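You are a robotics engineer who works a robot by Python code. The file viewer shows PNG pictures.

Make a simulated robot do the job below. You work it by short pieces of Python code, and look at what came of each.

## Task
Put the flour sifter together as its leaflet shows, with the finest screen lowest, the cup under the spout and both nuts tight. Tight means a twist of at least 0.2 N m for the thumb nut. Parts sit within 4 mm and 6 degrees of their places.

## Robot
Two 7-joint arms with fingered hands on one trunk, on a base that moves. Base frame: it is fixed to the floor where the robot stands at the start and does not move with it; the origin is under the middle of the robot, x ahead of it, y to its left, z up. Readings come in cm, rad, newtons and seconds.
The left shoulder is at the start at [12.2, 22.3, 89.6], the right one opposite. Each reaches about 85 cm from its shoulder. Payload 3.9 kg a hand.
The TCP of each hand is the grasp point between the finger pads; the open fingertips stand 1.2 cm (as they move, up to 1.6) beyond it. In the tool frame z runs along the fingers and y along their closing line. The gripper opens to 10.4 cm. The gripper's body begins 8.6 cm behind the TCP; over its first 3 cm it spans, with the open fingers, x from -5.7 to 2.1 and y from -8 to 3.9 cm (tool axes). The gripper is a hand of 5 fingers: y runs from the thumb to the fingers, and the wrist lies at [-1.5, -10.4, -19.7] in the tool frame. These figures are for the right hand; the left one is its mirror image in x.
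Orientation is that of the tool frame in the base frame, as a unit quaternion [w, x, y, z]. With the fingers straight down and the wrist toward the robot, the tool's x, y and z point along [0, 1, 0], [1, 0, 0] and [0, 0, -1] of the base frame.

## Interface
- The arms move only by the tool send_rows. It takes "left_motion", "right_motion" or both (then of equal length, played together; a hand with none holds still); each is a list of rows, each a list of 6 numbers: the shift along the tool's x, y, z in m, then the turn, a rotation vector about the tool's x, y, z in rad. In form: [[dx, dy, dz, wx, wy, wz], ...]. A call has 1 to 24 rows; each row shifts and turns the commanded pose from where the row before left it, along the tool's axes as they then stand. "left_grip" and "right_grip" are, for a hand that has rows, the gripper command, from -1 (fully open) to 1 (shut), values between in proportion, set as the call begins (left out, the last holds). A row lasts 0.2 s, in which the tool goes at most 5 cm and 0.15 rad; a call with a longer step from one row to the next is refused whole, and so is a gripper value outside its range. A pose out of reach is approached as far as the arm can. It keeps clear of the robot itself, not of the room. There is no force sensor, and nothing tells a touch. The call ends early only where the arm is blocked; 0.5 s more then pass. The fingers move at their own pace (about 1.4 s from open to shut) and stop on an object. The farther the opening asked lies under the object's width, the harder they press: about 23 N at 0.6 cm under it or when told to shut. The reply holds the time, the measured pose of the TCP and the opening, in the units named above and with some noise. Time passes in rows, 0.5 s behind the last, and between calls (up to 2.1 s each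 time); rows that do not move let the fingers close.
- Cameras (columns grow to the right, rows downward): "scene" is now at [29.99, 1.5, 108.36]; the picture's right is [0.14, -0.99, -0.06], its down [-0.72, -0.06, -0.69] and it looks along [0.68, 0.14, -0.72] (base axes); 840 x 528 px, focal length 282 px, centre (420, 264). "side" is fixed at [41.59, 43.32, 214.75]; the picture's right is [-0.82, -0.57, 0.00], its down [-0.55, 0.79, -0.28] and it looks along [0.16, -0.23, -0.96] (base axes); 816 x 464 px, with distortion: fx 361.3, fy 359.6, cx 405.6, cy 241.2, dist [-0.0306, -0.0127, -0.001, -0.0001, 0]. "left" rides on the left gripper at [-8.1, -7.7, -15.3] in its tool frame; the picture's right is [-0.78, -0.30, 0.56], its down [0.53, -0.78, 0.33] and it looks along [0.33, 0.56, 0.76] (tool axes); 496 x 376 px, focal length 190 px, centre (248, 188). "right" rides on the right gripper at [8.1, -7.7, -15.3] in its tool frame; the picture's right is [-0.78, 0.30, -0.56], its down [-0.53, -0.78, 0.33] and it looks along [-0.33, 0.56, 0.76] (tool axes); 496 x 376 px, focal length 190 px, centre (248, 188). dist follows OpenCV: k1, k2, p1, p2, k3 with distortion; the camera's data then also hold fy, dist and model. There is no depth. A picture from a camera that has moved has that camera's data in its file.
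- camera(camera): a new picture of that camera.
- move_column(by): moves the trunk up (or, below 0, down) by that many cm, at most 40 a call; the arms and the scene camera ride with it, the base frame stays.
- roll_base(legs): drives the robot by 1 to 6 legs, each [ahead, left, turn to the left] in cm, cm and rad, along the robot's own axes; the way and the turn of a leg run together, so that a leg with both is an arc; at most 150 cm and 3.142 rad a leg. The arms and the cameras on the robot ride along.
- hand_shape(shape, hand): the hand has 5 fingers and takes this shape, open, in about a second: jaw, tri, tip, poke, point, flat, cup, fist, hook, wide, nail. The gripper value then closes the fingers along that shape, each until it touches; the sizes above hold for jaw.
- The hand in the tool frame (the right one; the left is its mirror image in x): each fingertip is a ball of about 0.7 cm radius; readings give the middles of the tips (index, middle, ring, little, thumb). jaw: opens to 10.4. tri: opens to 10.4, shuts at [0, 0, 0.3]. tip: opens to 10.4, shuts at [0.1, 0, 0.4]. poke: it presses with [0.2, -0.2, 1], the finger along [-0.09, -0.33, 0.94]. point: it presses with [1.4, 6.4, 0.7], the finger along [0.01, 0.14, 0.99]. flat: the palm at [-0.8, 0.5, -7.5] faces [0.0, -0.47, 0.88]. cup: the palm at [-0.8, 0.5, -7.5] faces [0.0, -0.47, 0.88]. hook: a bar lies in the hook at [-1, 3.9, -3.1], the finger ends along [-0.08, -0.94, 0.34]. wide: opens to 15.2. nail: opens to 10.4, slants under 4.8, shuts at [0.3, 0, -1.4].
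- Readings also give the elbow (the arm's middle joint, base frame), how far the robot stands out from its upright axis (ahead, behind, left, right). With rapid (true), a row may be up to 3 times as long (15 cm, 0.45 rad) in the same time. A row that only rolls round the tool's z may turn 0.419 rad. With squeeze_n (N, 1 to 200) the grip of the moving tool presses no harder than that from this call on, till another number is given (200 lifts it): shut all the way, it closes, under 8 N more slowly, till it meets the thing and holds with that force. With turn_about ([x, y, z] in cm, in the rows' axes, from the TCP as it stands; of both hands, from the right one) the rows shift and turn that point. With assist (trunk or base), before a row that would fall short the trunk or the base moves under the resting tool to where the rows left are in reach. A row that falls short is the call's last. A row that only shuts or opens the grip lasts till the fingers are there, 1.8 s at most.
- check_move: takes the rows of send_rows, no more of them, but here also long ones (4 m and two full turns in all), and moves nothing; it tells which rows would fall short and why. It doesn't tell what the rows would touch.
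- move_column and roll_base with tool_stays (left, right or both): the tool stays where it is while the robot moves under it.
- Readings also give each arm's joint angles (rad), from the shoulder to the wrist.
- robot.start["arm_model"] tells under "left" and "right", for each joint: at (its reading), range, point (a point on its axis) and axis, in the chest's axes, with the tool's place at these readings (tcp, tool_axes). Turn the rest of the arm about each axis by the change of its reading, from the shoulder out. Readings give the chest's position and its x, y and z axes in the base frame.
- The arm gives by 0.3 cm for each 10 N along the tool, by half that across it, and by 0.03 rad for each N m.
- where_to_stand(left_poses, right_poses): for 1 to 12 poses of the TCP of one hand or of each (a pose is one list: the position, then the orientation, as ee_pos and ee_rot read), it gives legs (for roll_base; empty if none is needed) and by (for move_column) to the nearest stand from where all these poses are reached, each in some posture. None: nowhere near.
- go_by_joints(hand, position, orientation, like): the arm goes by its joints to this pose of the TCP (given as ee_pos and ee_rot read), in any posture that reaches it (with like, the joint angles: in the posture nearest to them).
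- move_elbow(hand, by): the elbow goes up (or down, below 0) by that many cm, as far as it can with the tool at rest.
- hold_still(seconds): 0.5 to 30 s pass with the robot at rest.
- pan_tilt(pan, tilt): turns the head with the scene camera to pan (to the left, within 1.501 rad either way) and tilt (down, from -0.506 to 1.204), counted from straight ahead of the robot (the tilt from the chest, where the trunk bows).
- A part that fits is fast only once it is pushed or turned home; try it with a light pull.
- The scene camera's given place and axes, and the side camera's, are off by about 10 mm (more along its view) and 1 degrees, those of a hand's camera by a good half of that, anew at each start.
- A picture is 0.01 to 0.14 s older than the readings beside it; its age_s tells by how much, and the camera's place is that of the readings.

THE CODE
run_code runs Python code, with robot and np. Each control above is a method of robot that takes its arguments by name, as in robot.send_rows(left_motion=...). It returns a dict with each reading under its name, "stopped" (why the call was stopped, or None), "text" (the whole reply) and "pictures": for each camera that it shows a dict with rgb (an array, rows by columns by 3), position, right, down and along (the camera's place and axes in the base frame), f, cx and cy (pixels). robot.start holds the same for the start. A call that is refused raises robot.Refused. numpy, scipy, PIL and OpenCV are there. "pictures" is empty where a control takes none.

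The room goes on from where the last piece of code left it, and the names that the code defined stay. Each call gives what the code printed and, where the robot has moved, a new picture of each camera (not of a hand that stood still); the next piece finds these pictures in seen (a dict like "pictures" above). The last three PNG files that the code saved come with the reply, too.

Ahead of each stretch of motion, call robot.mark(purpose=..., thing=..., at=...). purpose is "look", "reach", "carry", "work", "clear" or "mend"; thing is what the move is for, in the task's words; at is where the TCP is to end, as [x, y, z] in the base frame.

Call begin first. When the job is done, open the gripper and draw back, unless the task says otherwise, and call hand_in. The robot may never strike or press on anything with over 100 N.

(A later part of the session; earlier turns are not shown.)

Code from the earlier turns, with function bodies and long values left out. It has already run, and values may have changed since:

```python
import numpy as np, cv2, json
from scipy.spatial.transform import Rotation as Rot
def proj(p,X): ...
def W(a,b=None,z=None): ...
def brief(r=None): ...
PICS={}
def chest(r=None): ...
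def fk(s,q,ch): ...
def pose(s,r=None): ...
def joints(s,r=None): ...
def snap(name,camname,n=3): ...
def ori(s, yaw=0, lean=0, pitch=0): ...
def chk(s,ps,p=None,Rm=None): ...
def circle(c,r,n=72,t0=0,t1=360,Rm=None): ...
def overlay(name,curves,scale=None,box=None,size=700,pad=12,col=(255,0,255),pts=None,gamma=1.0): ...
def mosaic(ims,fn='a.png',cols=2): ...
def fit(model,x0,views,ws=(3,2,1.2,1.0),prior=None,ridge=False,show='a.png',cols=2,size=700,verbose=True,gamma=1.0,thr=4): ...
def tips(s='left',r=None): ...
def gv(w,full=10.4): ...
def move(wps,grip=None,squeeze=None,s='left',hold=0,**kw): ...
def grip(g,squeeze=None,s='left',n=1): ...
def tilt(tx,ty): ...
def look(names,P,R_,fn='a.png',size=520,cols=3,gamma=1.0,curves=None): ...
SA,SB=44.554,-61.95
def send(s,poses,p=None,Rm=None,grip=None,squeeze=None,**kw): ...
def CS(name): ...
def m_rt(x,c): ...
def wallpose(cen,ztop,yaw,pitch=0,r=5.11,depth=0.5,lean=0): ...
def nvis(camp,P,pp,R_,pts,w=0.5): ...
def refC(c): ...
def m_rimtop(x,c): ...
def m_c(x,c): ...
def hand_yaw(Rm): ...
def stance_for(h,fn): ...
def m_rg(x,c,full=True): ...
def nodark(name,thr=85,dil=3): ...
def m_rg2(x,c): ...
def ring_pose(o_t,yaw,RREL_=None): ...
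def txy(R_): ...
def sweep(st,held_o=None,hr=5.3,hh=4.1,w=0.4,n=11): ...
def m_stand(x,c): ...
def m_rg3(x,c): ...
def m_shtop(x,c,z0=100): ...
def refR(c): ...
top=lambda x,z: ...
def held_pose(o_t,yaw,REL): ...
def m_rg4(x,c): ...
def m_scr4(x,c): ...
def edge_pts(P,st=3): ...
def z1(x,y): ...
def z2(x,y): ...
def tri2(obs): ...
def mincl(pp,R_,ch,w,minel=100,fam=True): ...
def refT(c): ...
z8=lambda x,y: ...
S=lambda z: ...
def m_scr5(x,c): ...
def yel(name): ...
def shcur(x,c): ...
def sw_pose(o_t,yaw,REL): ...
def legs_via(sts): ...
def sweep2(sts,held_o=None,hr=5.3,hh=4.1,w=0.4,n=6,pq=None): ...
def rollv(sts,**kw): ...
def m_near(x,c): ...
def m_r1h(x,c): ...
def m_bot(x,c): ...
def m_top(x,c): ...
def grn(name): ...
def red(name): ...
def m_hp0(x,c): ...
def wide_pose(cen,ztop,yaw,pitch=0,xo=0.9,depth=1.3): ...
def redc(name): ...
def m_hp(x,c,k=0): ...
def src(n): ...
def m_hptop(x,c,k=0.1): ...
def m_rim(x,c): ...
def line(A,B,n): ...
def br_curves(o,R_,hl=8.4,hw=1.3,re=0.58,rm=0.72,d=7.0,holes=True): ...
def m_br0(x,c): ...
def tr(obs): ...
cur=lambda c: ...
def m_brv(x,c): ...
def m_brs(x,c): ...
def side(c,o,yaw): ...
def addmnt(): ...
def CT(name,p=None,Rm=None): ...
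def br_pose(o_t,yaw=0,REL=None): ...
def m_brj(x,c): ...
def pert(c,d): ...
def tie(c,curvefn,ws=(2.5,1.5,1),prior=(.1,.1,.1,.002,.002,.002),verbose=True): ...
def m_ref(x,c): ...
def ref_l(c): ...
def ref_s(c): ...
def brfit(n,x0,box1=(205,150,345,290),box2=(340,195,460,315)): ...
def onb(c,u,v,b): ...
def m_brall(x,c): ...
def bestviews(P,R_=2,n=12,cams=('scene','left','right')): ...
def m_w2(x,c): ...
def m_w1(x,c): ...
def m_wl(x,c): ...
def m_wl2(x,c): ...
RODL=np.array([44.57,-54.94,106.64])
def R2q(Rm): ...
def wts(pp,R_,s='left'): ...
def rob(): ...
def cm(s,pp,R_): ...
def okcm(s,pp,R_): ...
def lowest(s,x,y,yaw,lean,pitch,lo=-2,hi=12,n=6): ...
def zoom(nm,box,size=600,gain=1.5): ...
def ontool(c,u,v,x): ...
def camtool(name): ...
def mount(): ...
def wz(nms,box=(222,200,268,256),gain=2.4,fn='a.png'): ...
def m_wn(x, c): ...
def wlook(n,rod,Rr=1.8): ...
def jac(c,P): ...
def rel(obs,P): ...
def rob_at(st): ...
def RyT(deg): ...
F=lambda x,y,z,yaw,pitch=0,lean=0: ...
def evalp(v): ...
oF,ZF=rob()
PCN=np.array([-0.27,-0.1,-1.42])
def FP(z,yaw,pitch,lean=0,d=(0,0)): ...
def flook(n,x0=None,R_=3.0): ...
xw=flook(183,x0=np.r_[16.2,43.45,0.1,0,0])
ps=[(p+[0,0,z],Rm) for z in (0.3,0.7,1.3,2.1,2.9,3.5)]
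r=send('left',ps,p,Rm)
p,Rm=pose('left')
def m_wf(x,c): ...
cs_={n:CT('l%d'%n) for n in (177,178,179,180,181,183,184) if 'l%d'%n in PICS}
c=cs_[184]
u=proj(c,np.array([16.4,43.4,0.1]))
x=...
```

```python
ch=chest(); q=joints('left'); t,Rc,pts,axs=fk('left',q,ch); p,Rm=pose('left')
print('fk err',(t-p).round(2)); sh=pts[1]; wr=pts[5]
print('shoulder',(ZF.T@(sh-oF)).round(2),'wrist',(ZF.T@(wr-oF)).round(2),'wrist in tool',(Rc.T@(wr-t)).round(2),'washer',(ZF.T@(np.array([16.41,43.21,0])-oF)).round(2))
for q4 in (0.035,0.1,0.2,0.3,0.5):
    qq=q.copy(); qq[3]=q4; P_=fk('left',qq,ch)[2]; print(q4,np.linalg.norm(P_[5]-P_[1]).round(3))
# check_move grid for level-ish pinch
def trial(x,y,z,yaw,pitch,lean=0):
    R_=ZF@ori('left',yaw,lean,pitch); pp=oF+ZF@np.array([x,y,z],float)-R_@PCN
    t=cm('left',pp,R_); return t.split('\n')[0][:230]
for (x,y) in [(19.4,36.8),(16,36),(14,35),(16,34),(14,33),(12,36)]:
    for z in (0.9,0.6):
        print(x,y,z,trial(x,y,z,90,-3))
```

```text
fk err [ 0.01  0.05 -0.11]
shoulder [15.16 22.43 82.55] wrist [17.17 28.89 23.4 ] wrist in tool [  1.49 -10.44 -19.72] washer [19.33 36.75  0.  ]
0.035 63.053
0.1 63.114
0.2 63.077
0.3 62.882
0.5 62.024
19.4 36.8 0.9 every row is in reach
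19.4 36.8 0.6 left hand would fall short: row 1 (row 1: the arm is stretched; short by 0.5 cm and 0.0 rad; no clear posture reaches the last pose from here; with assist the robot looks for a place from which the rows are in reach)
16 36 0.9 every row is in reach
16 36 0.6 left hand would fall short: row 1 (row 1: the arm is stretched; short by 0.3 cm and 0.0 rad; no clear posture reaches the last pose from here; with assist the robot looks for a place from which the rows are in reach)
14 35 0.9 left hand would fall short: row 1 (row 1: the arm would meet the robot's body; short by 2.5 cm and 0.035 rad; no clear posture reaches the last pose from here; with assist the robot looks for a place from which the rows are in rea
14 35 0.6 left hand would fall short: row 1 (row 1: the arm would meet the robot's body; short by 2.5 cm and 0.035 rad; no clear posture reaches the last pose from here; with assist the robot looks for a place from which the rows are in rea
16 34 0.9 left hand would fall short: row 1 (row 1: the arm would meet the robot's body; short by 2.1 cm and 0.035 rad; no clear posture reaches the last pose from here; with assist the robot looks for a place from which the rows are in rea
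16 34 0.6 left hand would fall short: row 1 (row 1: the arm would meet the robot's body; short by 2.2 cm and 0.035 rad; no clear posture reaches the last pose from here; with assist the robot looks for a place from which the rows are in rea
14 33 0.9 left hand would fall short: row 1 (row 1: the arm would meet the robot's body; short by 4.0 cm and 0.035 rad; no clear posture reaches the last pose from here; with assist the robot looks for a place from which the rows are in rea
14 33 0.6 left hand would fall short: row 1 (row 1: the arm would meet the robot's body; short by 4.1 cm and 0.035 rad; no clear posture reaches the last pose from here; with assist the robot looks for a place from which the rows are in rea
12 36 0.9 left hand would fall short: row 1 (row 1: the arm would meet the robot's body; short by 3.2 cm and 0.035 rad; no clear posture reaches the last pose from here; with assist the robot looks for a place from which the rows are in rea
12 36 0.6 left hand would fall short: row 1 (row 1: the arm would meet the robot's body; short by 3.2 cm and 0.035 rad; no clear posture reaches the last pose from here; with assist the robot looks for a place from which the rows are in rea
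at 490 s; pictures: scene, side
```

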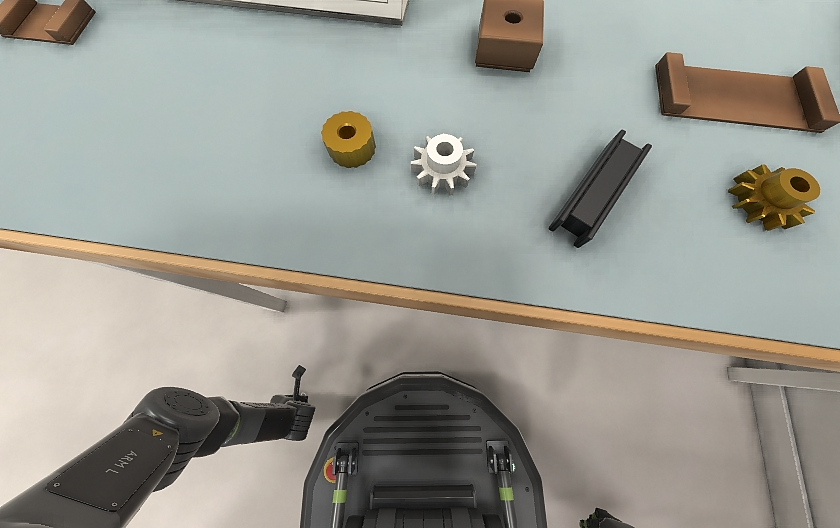

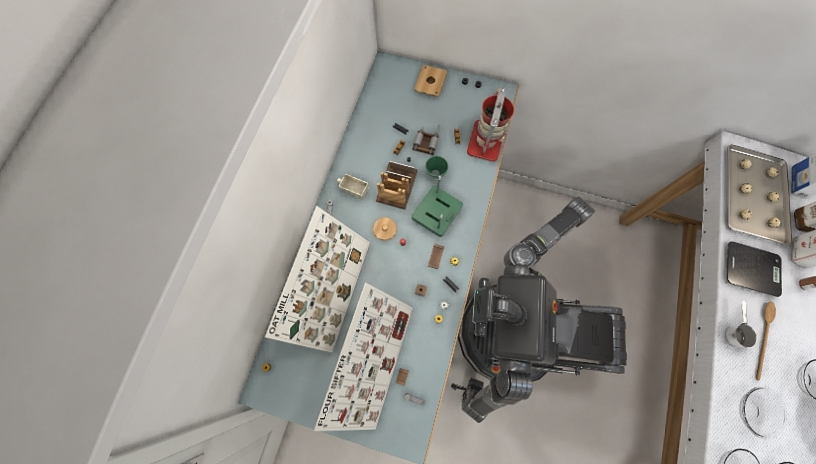

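```python
ims=[]
for n in ['s169','s170','s171','s172','s173','s174']:
    cc=CS(n)
    for P in (RODL+[0,0,0.5],np.array([52.07,34.65,83.5]),np.array([52.07,38.65,83.5])):
        u=proj(cc,P); dist=(P-cc['position'])@cc['along']
        print(n,P,u.round(0),round(dist,1))
look([CS(n) for n in ['s171','s172','s173','s174']],RODL+[0,0,0.3],3.0,size=700,cols=2,gamma=0.7)
look([CS(n) for n in ['s151','s152','s153','s154','s155','s156']],np.array([SA,SB,106.]),4.0,size=600,cols=3,gamma=0.7,fn='b.png')
```

```text
s169 [ 44.57 -54.94 107.14] [774. 343.] 29.9
s169 [52.07 34.65 83.5 ] [218. 288.] 66.6
s169 [52.07 38.65 83.5 ] [204. 286.] 67.3
s170 [ 44.57 -54.94 107.14] [412. 242.] 41.9
s170 [52.07 34.65 83.5 ] [-450.  820.] 24.7
s170 [52.07 38.65 83.5 ] [-553.  883.] 23.0
s171 [ 44.57 -54.94 107.14] [412. 242.] 41.9
s171 [52.07 34.65 83.5 ] [-449.  819.] 24.7
s171 [52.07 38.65 83.5 ] [-552.  882.] 23.0
s172 [ 44.57 -54.94 107.14] [412. 242.] 41.9
s172 [52.07 34.65 83.5 ] [-449.  819.] 24.7
s172 [52.07 38.65 83.5 ] [-552.  882.] 23.0
s173 [ 44.57 -54.94 107.14] [412. 242.] 41.9
s173 [52.07 34.65 83.5 ] [-449.  819.] 24.7
s173 [52.07 38.65 83.5 ] [-552.  882.] 23.0
s174 [ 44.57 -54.94 107.14] [412. 242.] 41.9
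s174 [52.07 34.65 83.5 ] [-449.  819.] 24.7
s174 [52.07 38.65 83.5 ] [-552.  882.] 23.0
at 490 s; pictures: a.png, b.png
```

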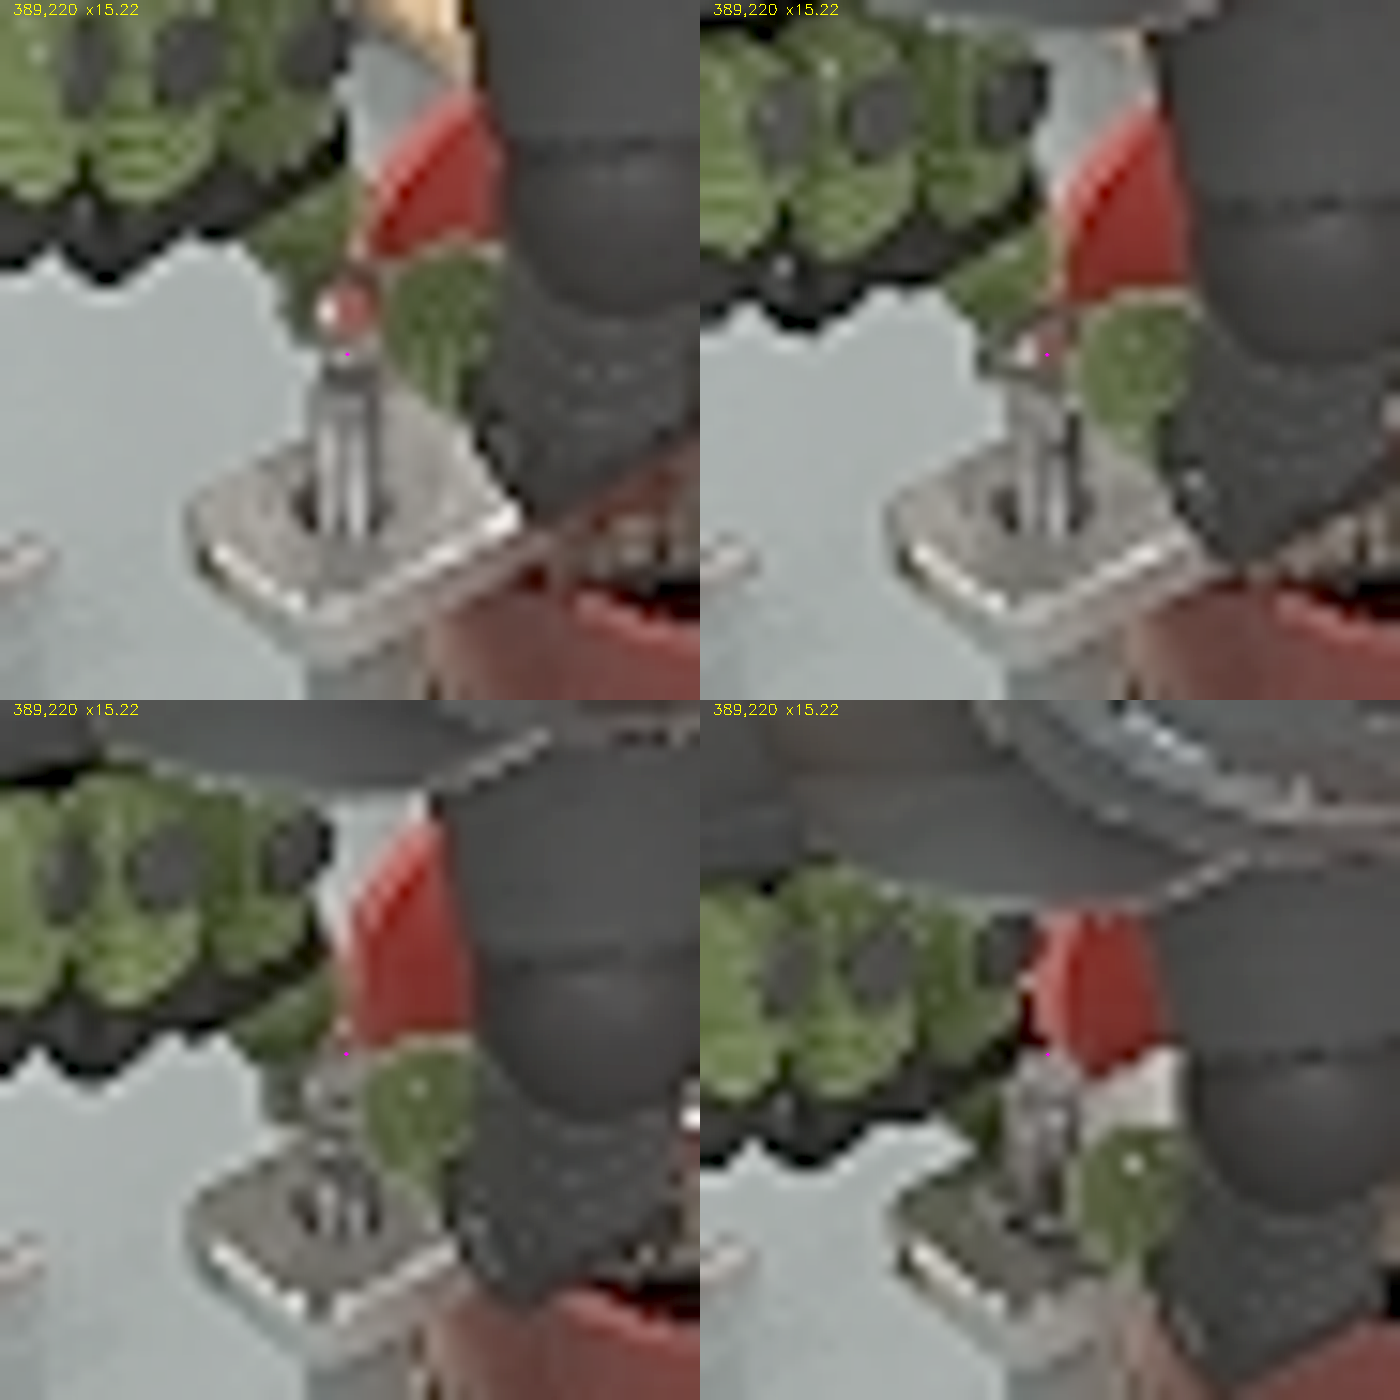

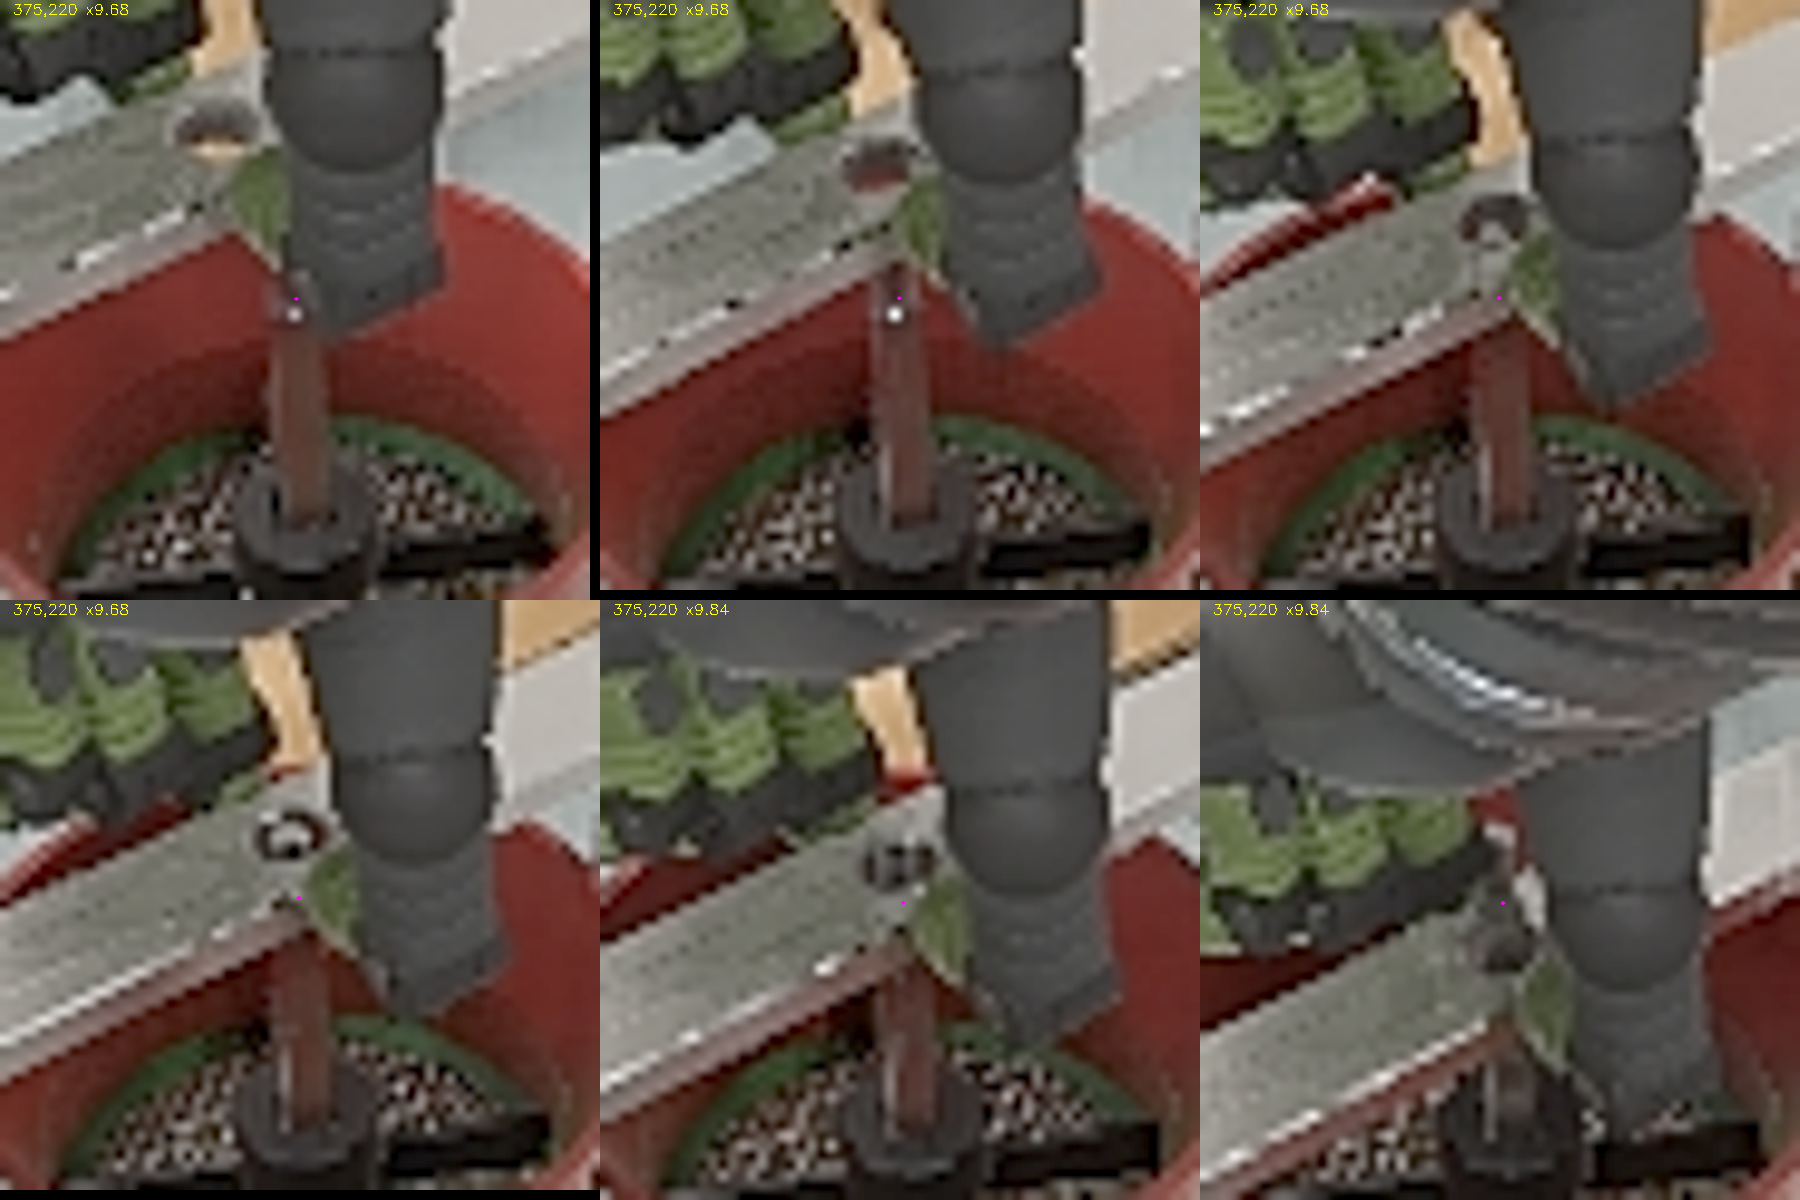

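```python
FW=np.array([16.45,43.19,0.16])
shs=[]
for i in range(6):
    r=robot.camera(camera='left'); 
    try:
        ch_=chest(r); q_=np.array(r['left_joint angles']); t_,Rc,pts,_=fk('left',q_,ch_); shs.append(np.r_[pts[1],t_-pose('left',r)[0]])
    except Exception as e: print(e); break
print(np.array(shs).round(2))
sh=fk('left',joints('left'),chest())[2][1]
def zmin(yaw,pitch,lean,d=(0,0),L=63.08):
    pp,R_=FP(0,yaw,pitch,lean,d); w=pp+R_@np.array([1.49,-10.44,-19.72]); h=np.linalg.norm((w-sh)[:2]); return sh[2]-np.sqrt(L*L-h*h)-w[2]+0.11
for pitch in (-4,-5,-6,-7,-8):
    print(pitch,[(yaw,lean,round(zmin(yaw,pitch,lean),2)) for yaw,lean in [(90,0),(80,0),(80,3),(80,-3),(75,5),(75,-5),(80,-5),(85,-5)]])
```

```text
'chest position'
[]
-4 [(90, 0, np.float64(0.87)), (80, 0, np.float64(0.87)), (80, 3, np.float64(0.99)), (80, -3, np.float64(0.8)), (75, 5, np.float64(1.17)), (75, -5, np.float64(0.79)), (80, -5, np.float64(0.8)), (85, -5, np.float64(0.83))]
-5 [(90, 0, np.float64(0.74)), (80, 0, np.float64(0.74)), (80, 3, np.float64(0.87)), (80, -3, np.float64(0.68)), (75, 5, np.float64(1.04)), (75, -5, np.float64(0.67)), (80, -5, np.float64(0.68)), (85, -5, np.float64(0.7))]
-6 [(90, 0, np.float64(0.62)), (80, 0, np.float64(0.63)), (80, 3, np.float64(0.75)), (80, -3, np.float64(0.57)), (75, 5, np.float64(0.93)), (75, -5, np.float64(0.55)), (80, -5, np.float64(0.56)), (85, -5, np.float64(0.59))]
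-7 [(90, 0, np.float64(0.51)), (80, 0, np.float64(0.52)), (80, 3, np.float64(0.64)), (80, -3, np.float64(0.46)), (75, 5, np.float64(0.82)), (75, -5, np.float64(0.45)), (80, -5, np.float64(0.45)), (85, -5, np.float64(0.48))]
-8 [(90, 0, np.float64(0.41)), (80, 0, np.float64(0.42)), (80, 3, np.float64(0.54)), (80, -3, np.float64(0.36)), (75, 5, np.float64(0.72)), (75, -5, np.float64(0.35)), (80, -5, np.float64(0.36)), (85, -5, np.float64(0.38))]
at 490 s; pictures: none, as the robot has not moved
```

```python
yv=ZF[:,1]; xv=ZF[:,0]
pp,R_=FP(1.9,90,-8.5,0,d=(-0.35*yv)[:2])
robot.mark(purpose='mend',thing='washer (fallen on the floor)',at=W(*pp).tolist())
r=move([(pp,R_)],grip=gv(2.4),v=0.6,hold=1)
brief(); print(r['left_fingertips'])
def flook2(n,z=0.15):
    snap('l%d'%n,'left',8); c=CT('l%d'%n); p,Rm=pose('left'); tp=tips()[[0,4]]; c['tool']=(p,Rm)
    xw=fit(m_wn,np.r_[FW[:2],z,0,0],[c],ws=(5,4,3,2,1.2,1),prior=[.5,.5,.001,.01,.01],show=None,thr=1.5)
    print('tips z',tp[:,2].round(2),'index-washer',(ZF.T@(tp[0]-xw[:3])).round(2),'thumb-washer',(ZF.T@(tp[1]-xw[:3])).round(2),'pitch',np.degrees(np.arcsin(Rm[2,1])).round(1))
    look([c],(xw[:3]+tp.mean(0))/2,3.0,size=900,cols=1,gamma=0.7,curves=lambda c:[k[::2] for k in m_wn(xw,c)]+[tp]); return xw
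xw=flook2(185)
```

```text
t 491.1 robot a,b [2.989 3.917] h 0.476 trunk [0.0, 39.1] out [35.5, 46.7, 42.8, 53.2] head [-0.002, 0.749]
  left T [16.102 42.627  0.22 ] w 2.28 nail q [0.719, 0.335, -2.154, 0.569, -2.768, 0.656, 0.199] elbowT [17.81  38.476 51.45 ]
  right T [  3.776 -25.662  34.35 ] w 10.37 jaw q [-1.028, 0.782, -0.101, 2.251, -0.003, -0.824, 1.056] elbowT [  2.005 -41.861  80.51 ]
[[-0.23, 1.87, -1.51], [0.87, -0.38, -4.68], [2.48, -0.73, -5.62], [3.62, -0.77, -6.15], [-0.28, -2.0, -1.54]]
fit [16.397 43.181  0.15   0.     0.   ] +- [0.007 0.011 0.001 0.01  0.01 ] res ['0.11/44']
tips z [1.44 2.04] index-washer [-0.14  1.57  1.29] thumb-washer [-0.11 -2.26  1.89] pitch -8.4
at 491 s; pictures: scene, left, side, a.png
```

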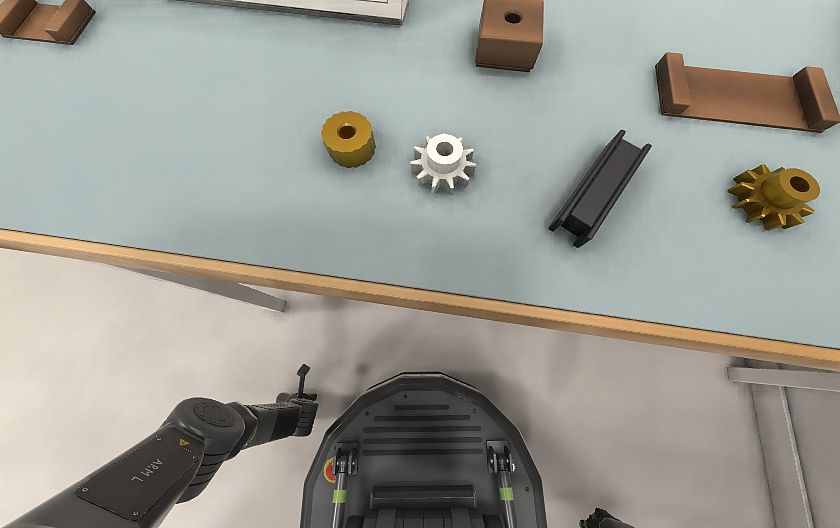

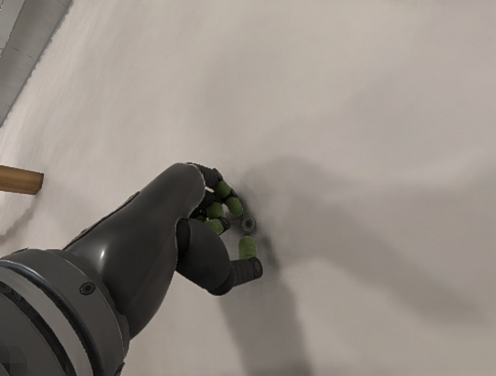

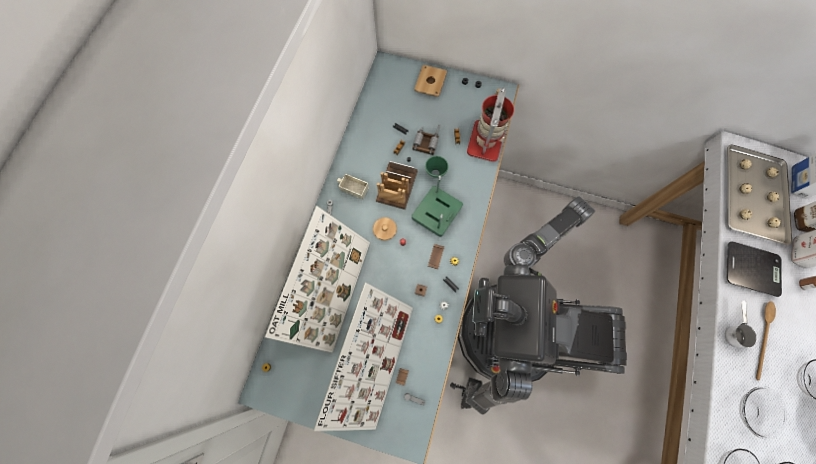

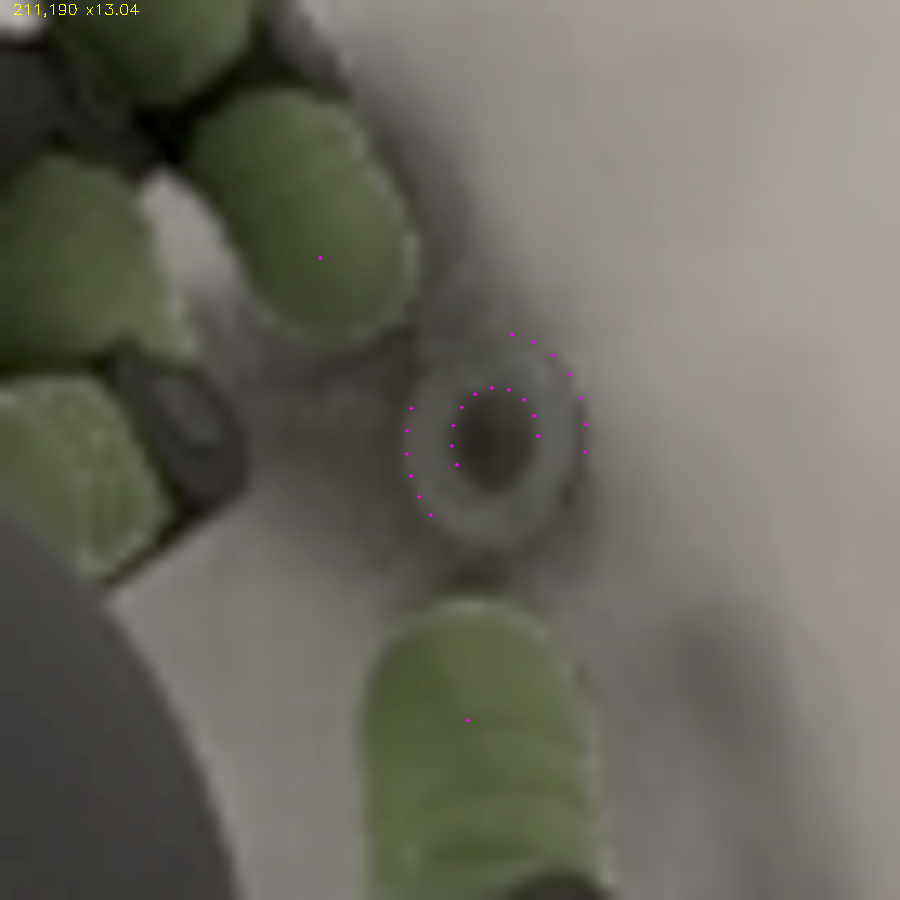

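```python
p,Rm=pose('left')
p1=p+0.16*xv-0.08*yv+[0,0,-0.66]
Rt=Rm@Rot.from_rotvec(np.radians(0.8)*np.array([1.,0,0])).as_matrix()
p2=p1+0.62*yv+[0,0,-0.8]
ps=[(p+(p1-p)*0.5,Rm),(p1,Rm),(p1+(p2-p1)*0.35,Rm),(p1+(p2-p1)*0.7,Rt),(p2,Rt),(p2,Rt)]
t=chk('left',ps); print(t)
if 'short' not in t:
    r=send('left',ps,p,Rm); brief(); print(r['left_fingertips'],'cmd',p2.round(2))
    xw=flook2(186)
```

```text
every row is in reach
t 492.8 robot a,b [2.985 3.908] h 0.476 trunk [0.0, 39.1] out [35.4, 46.8, 43.2, 53.3] head [-0.002, 0.749]
  left T [16.196 43.449 -0.76 ] w 2.11 nail q [0.63, 0.206, -2.119, 0.236, -2.665, 0.508, 0.065] elbowT [15.679 33.462 50.06 ]
  right T [  3.716 -25.716  34.28 ] w 10.37 jaw q [-1.025, 0.78, -0.105, 2.251, -0.003, -0.826, 1.056] elbowT [  1.863 -42.13   80.38 ]
[[-0.38, 1.16, -1.79], [0.79, -0.42, -4.67], [2.48, -0.73, -5.62], [3.62, -0.77, -6.15], [-0.28, -2.0, -1.54]] cmd [16.18 43.19 -1.24]
fit [16.31  43.326  0.15  -0.    -0.   ] +- [0.008 0.014 0.001 0.01  0.01 ] res ['0.24/44']
tips z [0.87 1.03] index-washer [0.28 1.52 0.72] thumb-washer [ 0.17 -1.64  0.88] pitch -7.5
at 493 s; pictures: scene, left, side, a.png
```

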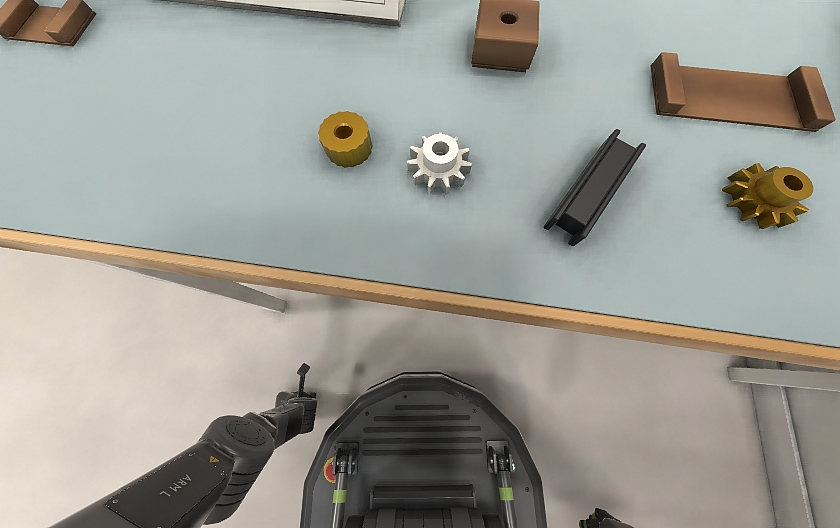

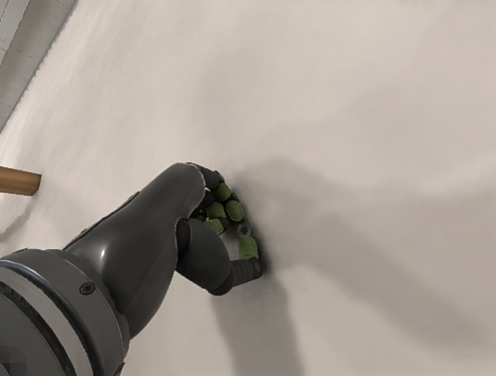

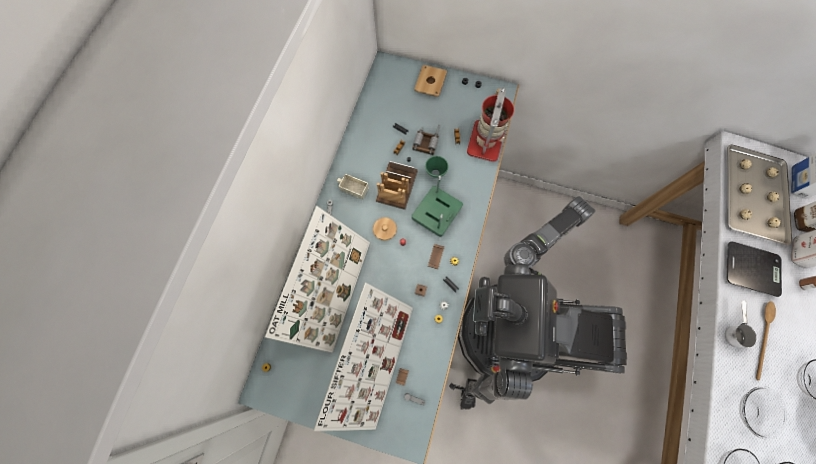

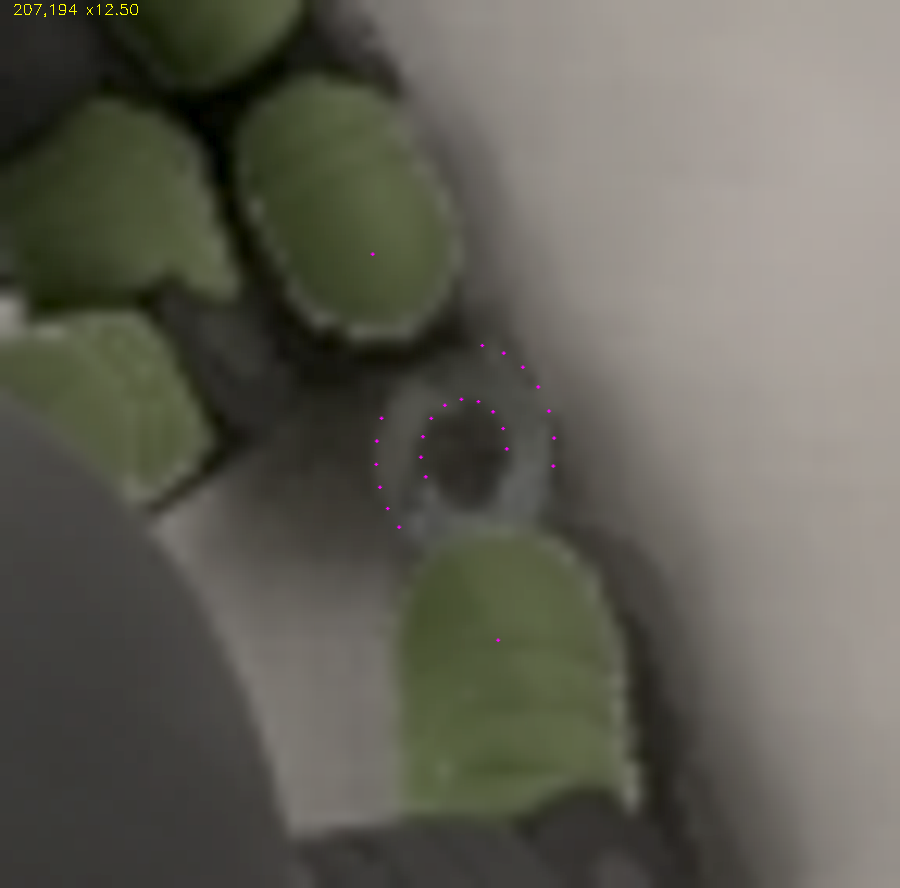

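```python
r=grip(1,squeeze=5,n=3)
brief(); FW0=FW.copy(); FW=np.array([16.35,43.75,0.16])
xw=flook2(187,z=0.25)
```

```text
width 0.78 [[-0.4, 0.48, -1.6], [0.79, -0.42, -4.67], [2.48, -0.73, -5.62], [3.62, -0.77, -6.15], [-0.28, -1.59, -1.4]]
t 494.1 robot a,b [2.982 3.93 ] h 0.478 trunk [0.0, 39.1] out [35.4, 46.8, 43.3, 53.3] head [-0.002, 0.749]
  left T [16.069 44.113 -0.79 ] w 0.78 nail q [0.634, 0.222, -2.115, 0.243, -2.658, 0.499, 0.059] elbowT [15.744 34.389 50.31 ]
  right T [  3.744 -25.694  34.3  ] w 10.37 jaw q [-1.028, 0.78, -0.103, 2.253, -0.005, -0.826, 1.056] elbowT [  1.863 -42.13   80.38 ]
fit [16.347 43.36   0.25  -0.     0.   ] +- [0.01  0.013 0.001 0.01  0.01 ] res ['0.24/37']
tips z [0.74 0.81] index-washer [0.23 1.47 0.49] thumb-washer [ 0.12 -0.6   0.56] pitch -7.5
at 494 s; pictures: scene, left, side, a.png
```

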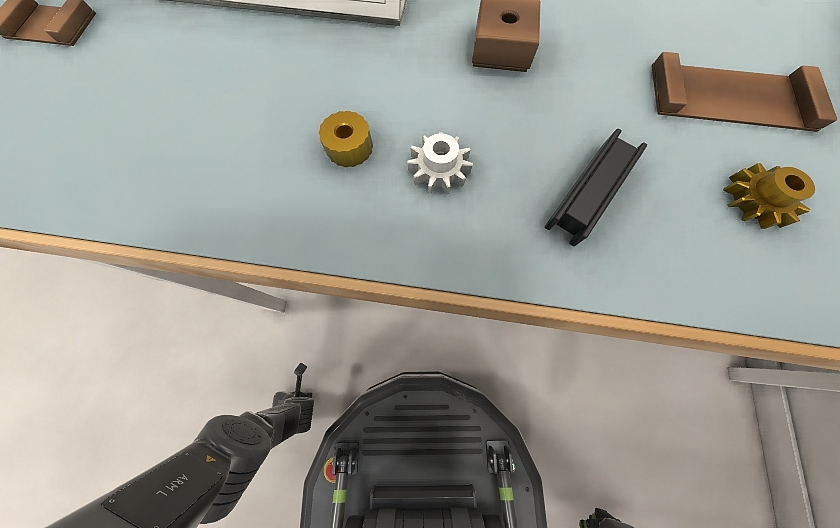

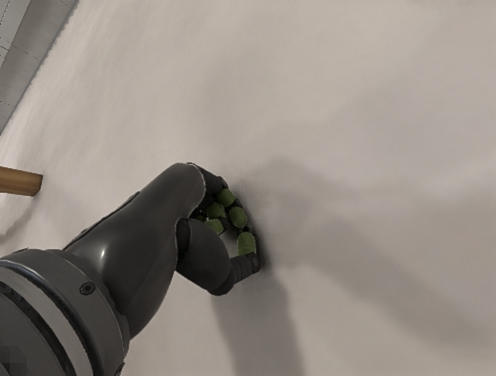

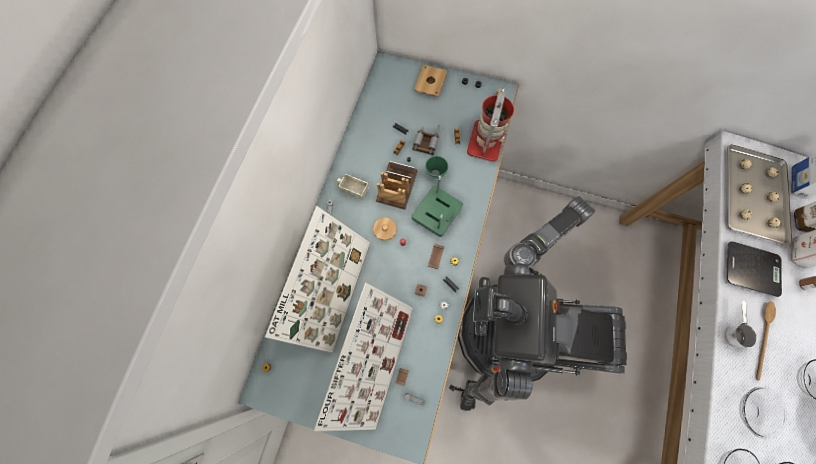

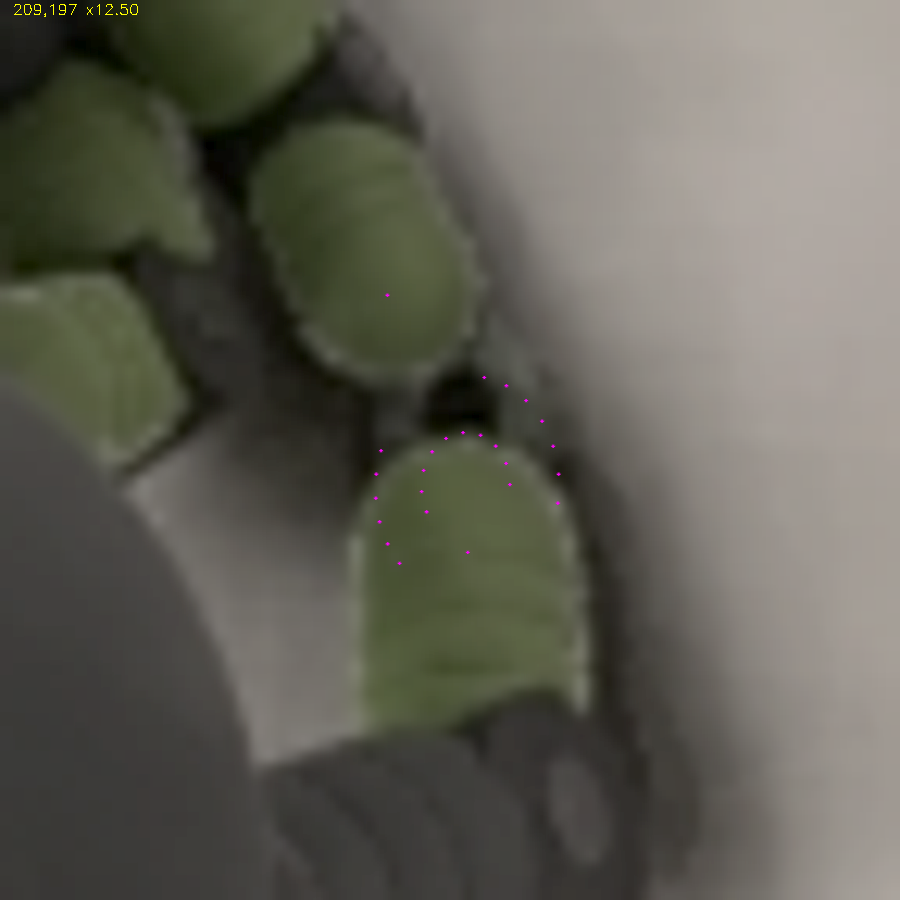

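```python
FW=np.array([16.2,43.9,0.16])
def m_wh(x,c):
    o=x[:3]; R_=tilt(x[3],x[4]); p_,Rm_=c['tool']; y=R_.T@Rm_[:,1]; a0=np.degrees(np.arctan2(y[1],y[0]))
    return [circle(o,0.83,14,a0-100,a0-30,R_),circle(o,0.83,8,a0+85,a0+115,R_),circle(o,0.40,20,a0-100,a0+90,R_)]
snap('l188','left',16); c=CT('l188'); p,Rm=pose('left'); c['tool']=(p,Rm); tp=tips()[[0,4]]
for z in (0.15,0.3):
    xw=fit(m_wh,np.r_[16.2,43.85,z,0,0],[c],ws=(2,1.2,1),prior=[.5,.5,.001,.01,.01],show=None,thr=1.0)
    print('index-washer',(ZF.T@(tp[0]-xw[:3])).round(2),'thumb-washer',(ZF.T@(tp[1]-xw[:3])).round(2),'rel',(Rm.T@(xw[:3]-p)).round(2))
c3=CT('l183',p,Rm); 
ims=[]
for cc in (c,CT('l183'),CT('l168'),CT('l169')):
    u=proj(cc,xw[:3]); ims.append(overlay(cc,[xw[None,:3].repeat(2,0)],box=(u[0]-16,u[1]-16,u[0]+16,u[1]+16),size=700,gamma=0.6))
mosaic(ims,'a.png',2)
```

```text
fit [16.297 43.709  0.15  -0.     0.   ] +- [0.011 0.012 0.001 0.01  0.01 ] res ['0.28/35']
index-washer [0.23 1.12 0.59] thumb-washer [ 0.12 -0.96  0.66] rel [-0.16 -0.55 -0.87]
fit [16.101 43.871  0.3    0.    -0.   ] +- [0.012 0.015 0.001 0.01  0.01 ] res ['0.39/37']
index-washer [0.39 0.93 0.44] thumb-washer [ 0.29 -1.15  0.51] rel [ 0.   -0.38 -1.05]
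at 494 s; pictures: a.png
```

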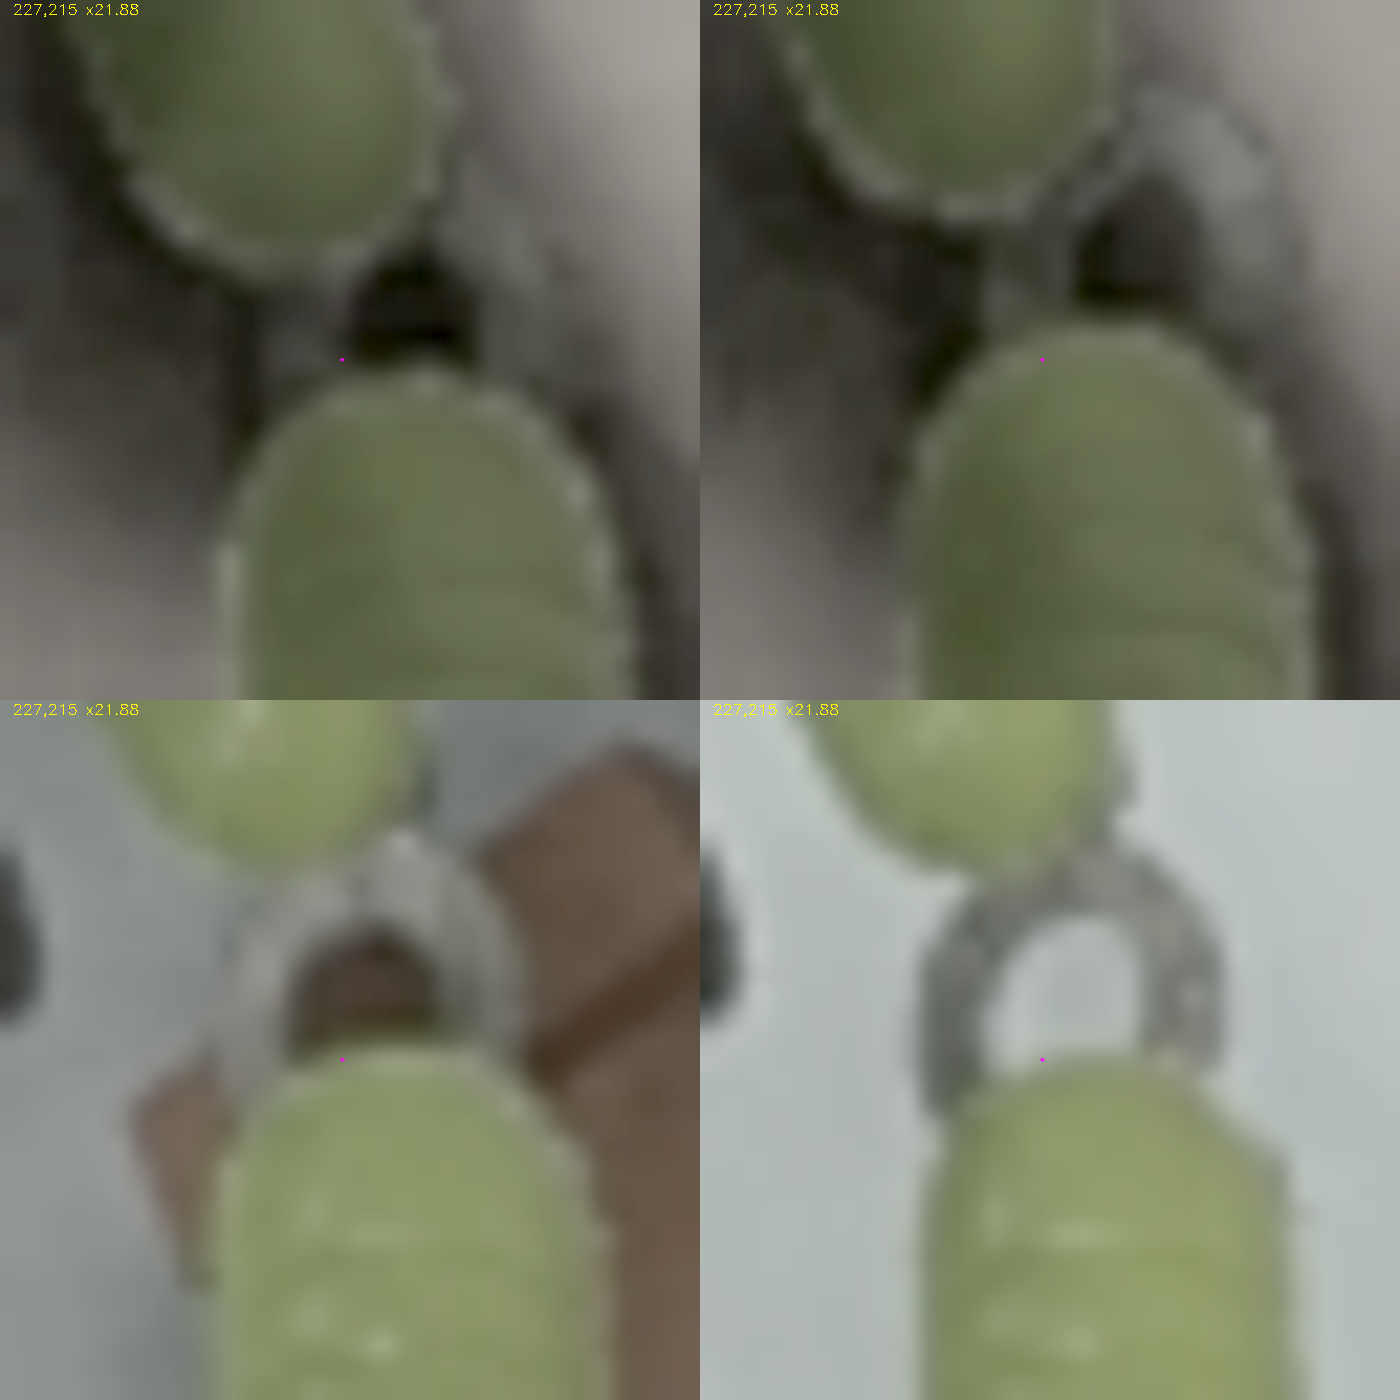

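```python
p,Rm=pose('left')
Rt=Rm@Rot.from_rotvec(np.radians(-3.0)*np.array([1.,0,0])).as_matrix()
n=9; ps=[]
for k in range(1,n+1):
    f=k/n; ps.append((p+f*(0.45*yv+np.array([0,0,0.8])),Rm@Rot.from_rotvec(np.radians(-3.0*f)*np.array([1.,0,0])).as_matrix()))
pe=ps[-1][0]
for z in (0.12,0.25,0.45,0.7,1.0): ps.append((pe+[0,0,z],Rt))
t=chk('left',ps); print(t)
if 'short' not in t:
    r=send('left',ps,p,Rm); brief(); print(r['left_fingertips'],tips()[[0,4]].round(2))
    snap('l189','left',16); c=CT('l189'); p,Rm=pose('left')
    look([c],p+Rm@np.array([-0.2,-0.2,-0.9]),2.2,size=900,cols=1,gamma=0.6)
```

```text
every row is in reach
t 497.3 robot a,b [2.989 3.917] h 0.476 trunk [0.0, 39.1] out [35.5, 46.7, 42.5, 53.2] head [-0.002, 0.749]
  left T [16.332 43.762  0.61 ] w 0.0 nail q [0.723, 0.339, -2.152, 0.564, -2.749, 0.682, 0.183] elbowT [17.901 38.245 51.43 ]
  right T [  3.779 -25.653  34.36 ] w 10.37 jaw q [-1.028, 0.782, -0.101, 2.251, -0.003, -0.824, 1.056] elbowT [  1.935 -41.88   80.3  ]
[[-0.49, 0.2, -1.35], [0.77, -0.25, -5.72], [2.49, -0.51, -6.39], [3.74, -0.56, -6.86], [-0.21, -0.75, -1.48]] [[16.76 44.19  1.93]
 [16.62 43.22  2.17]]
at 497 s; pictures: scene, left, side, a.png
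```

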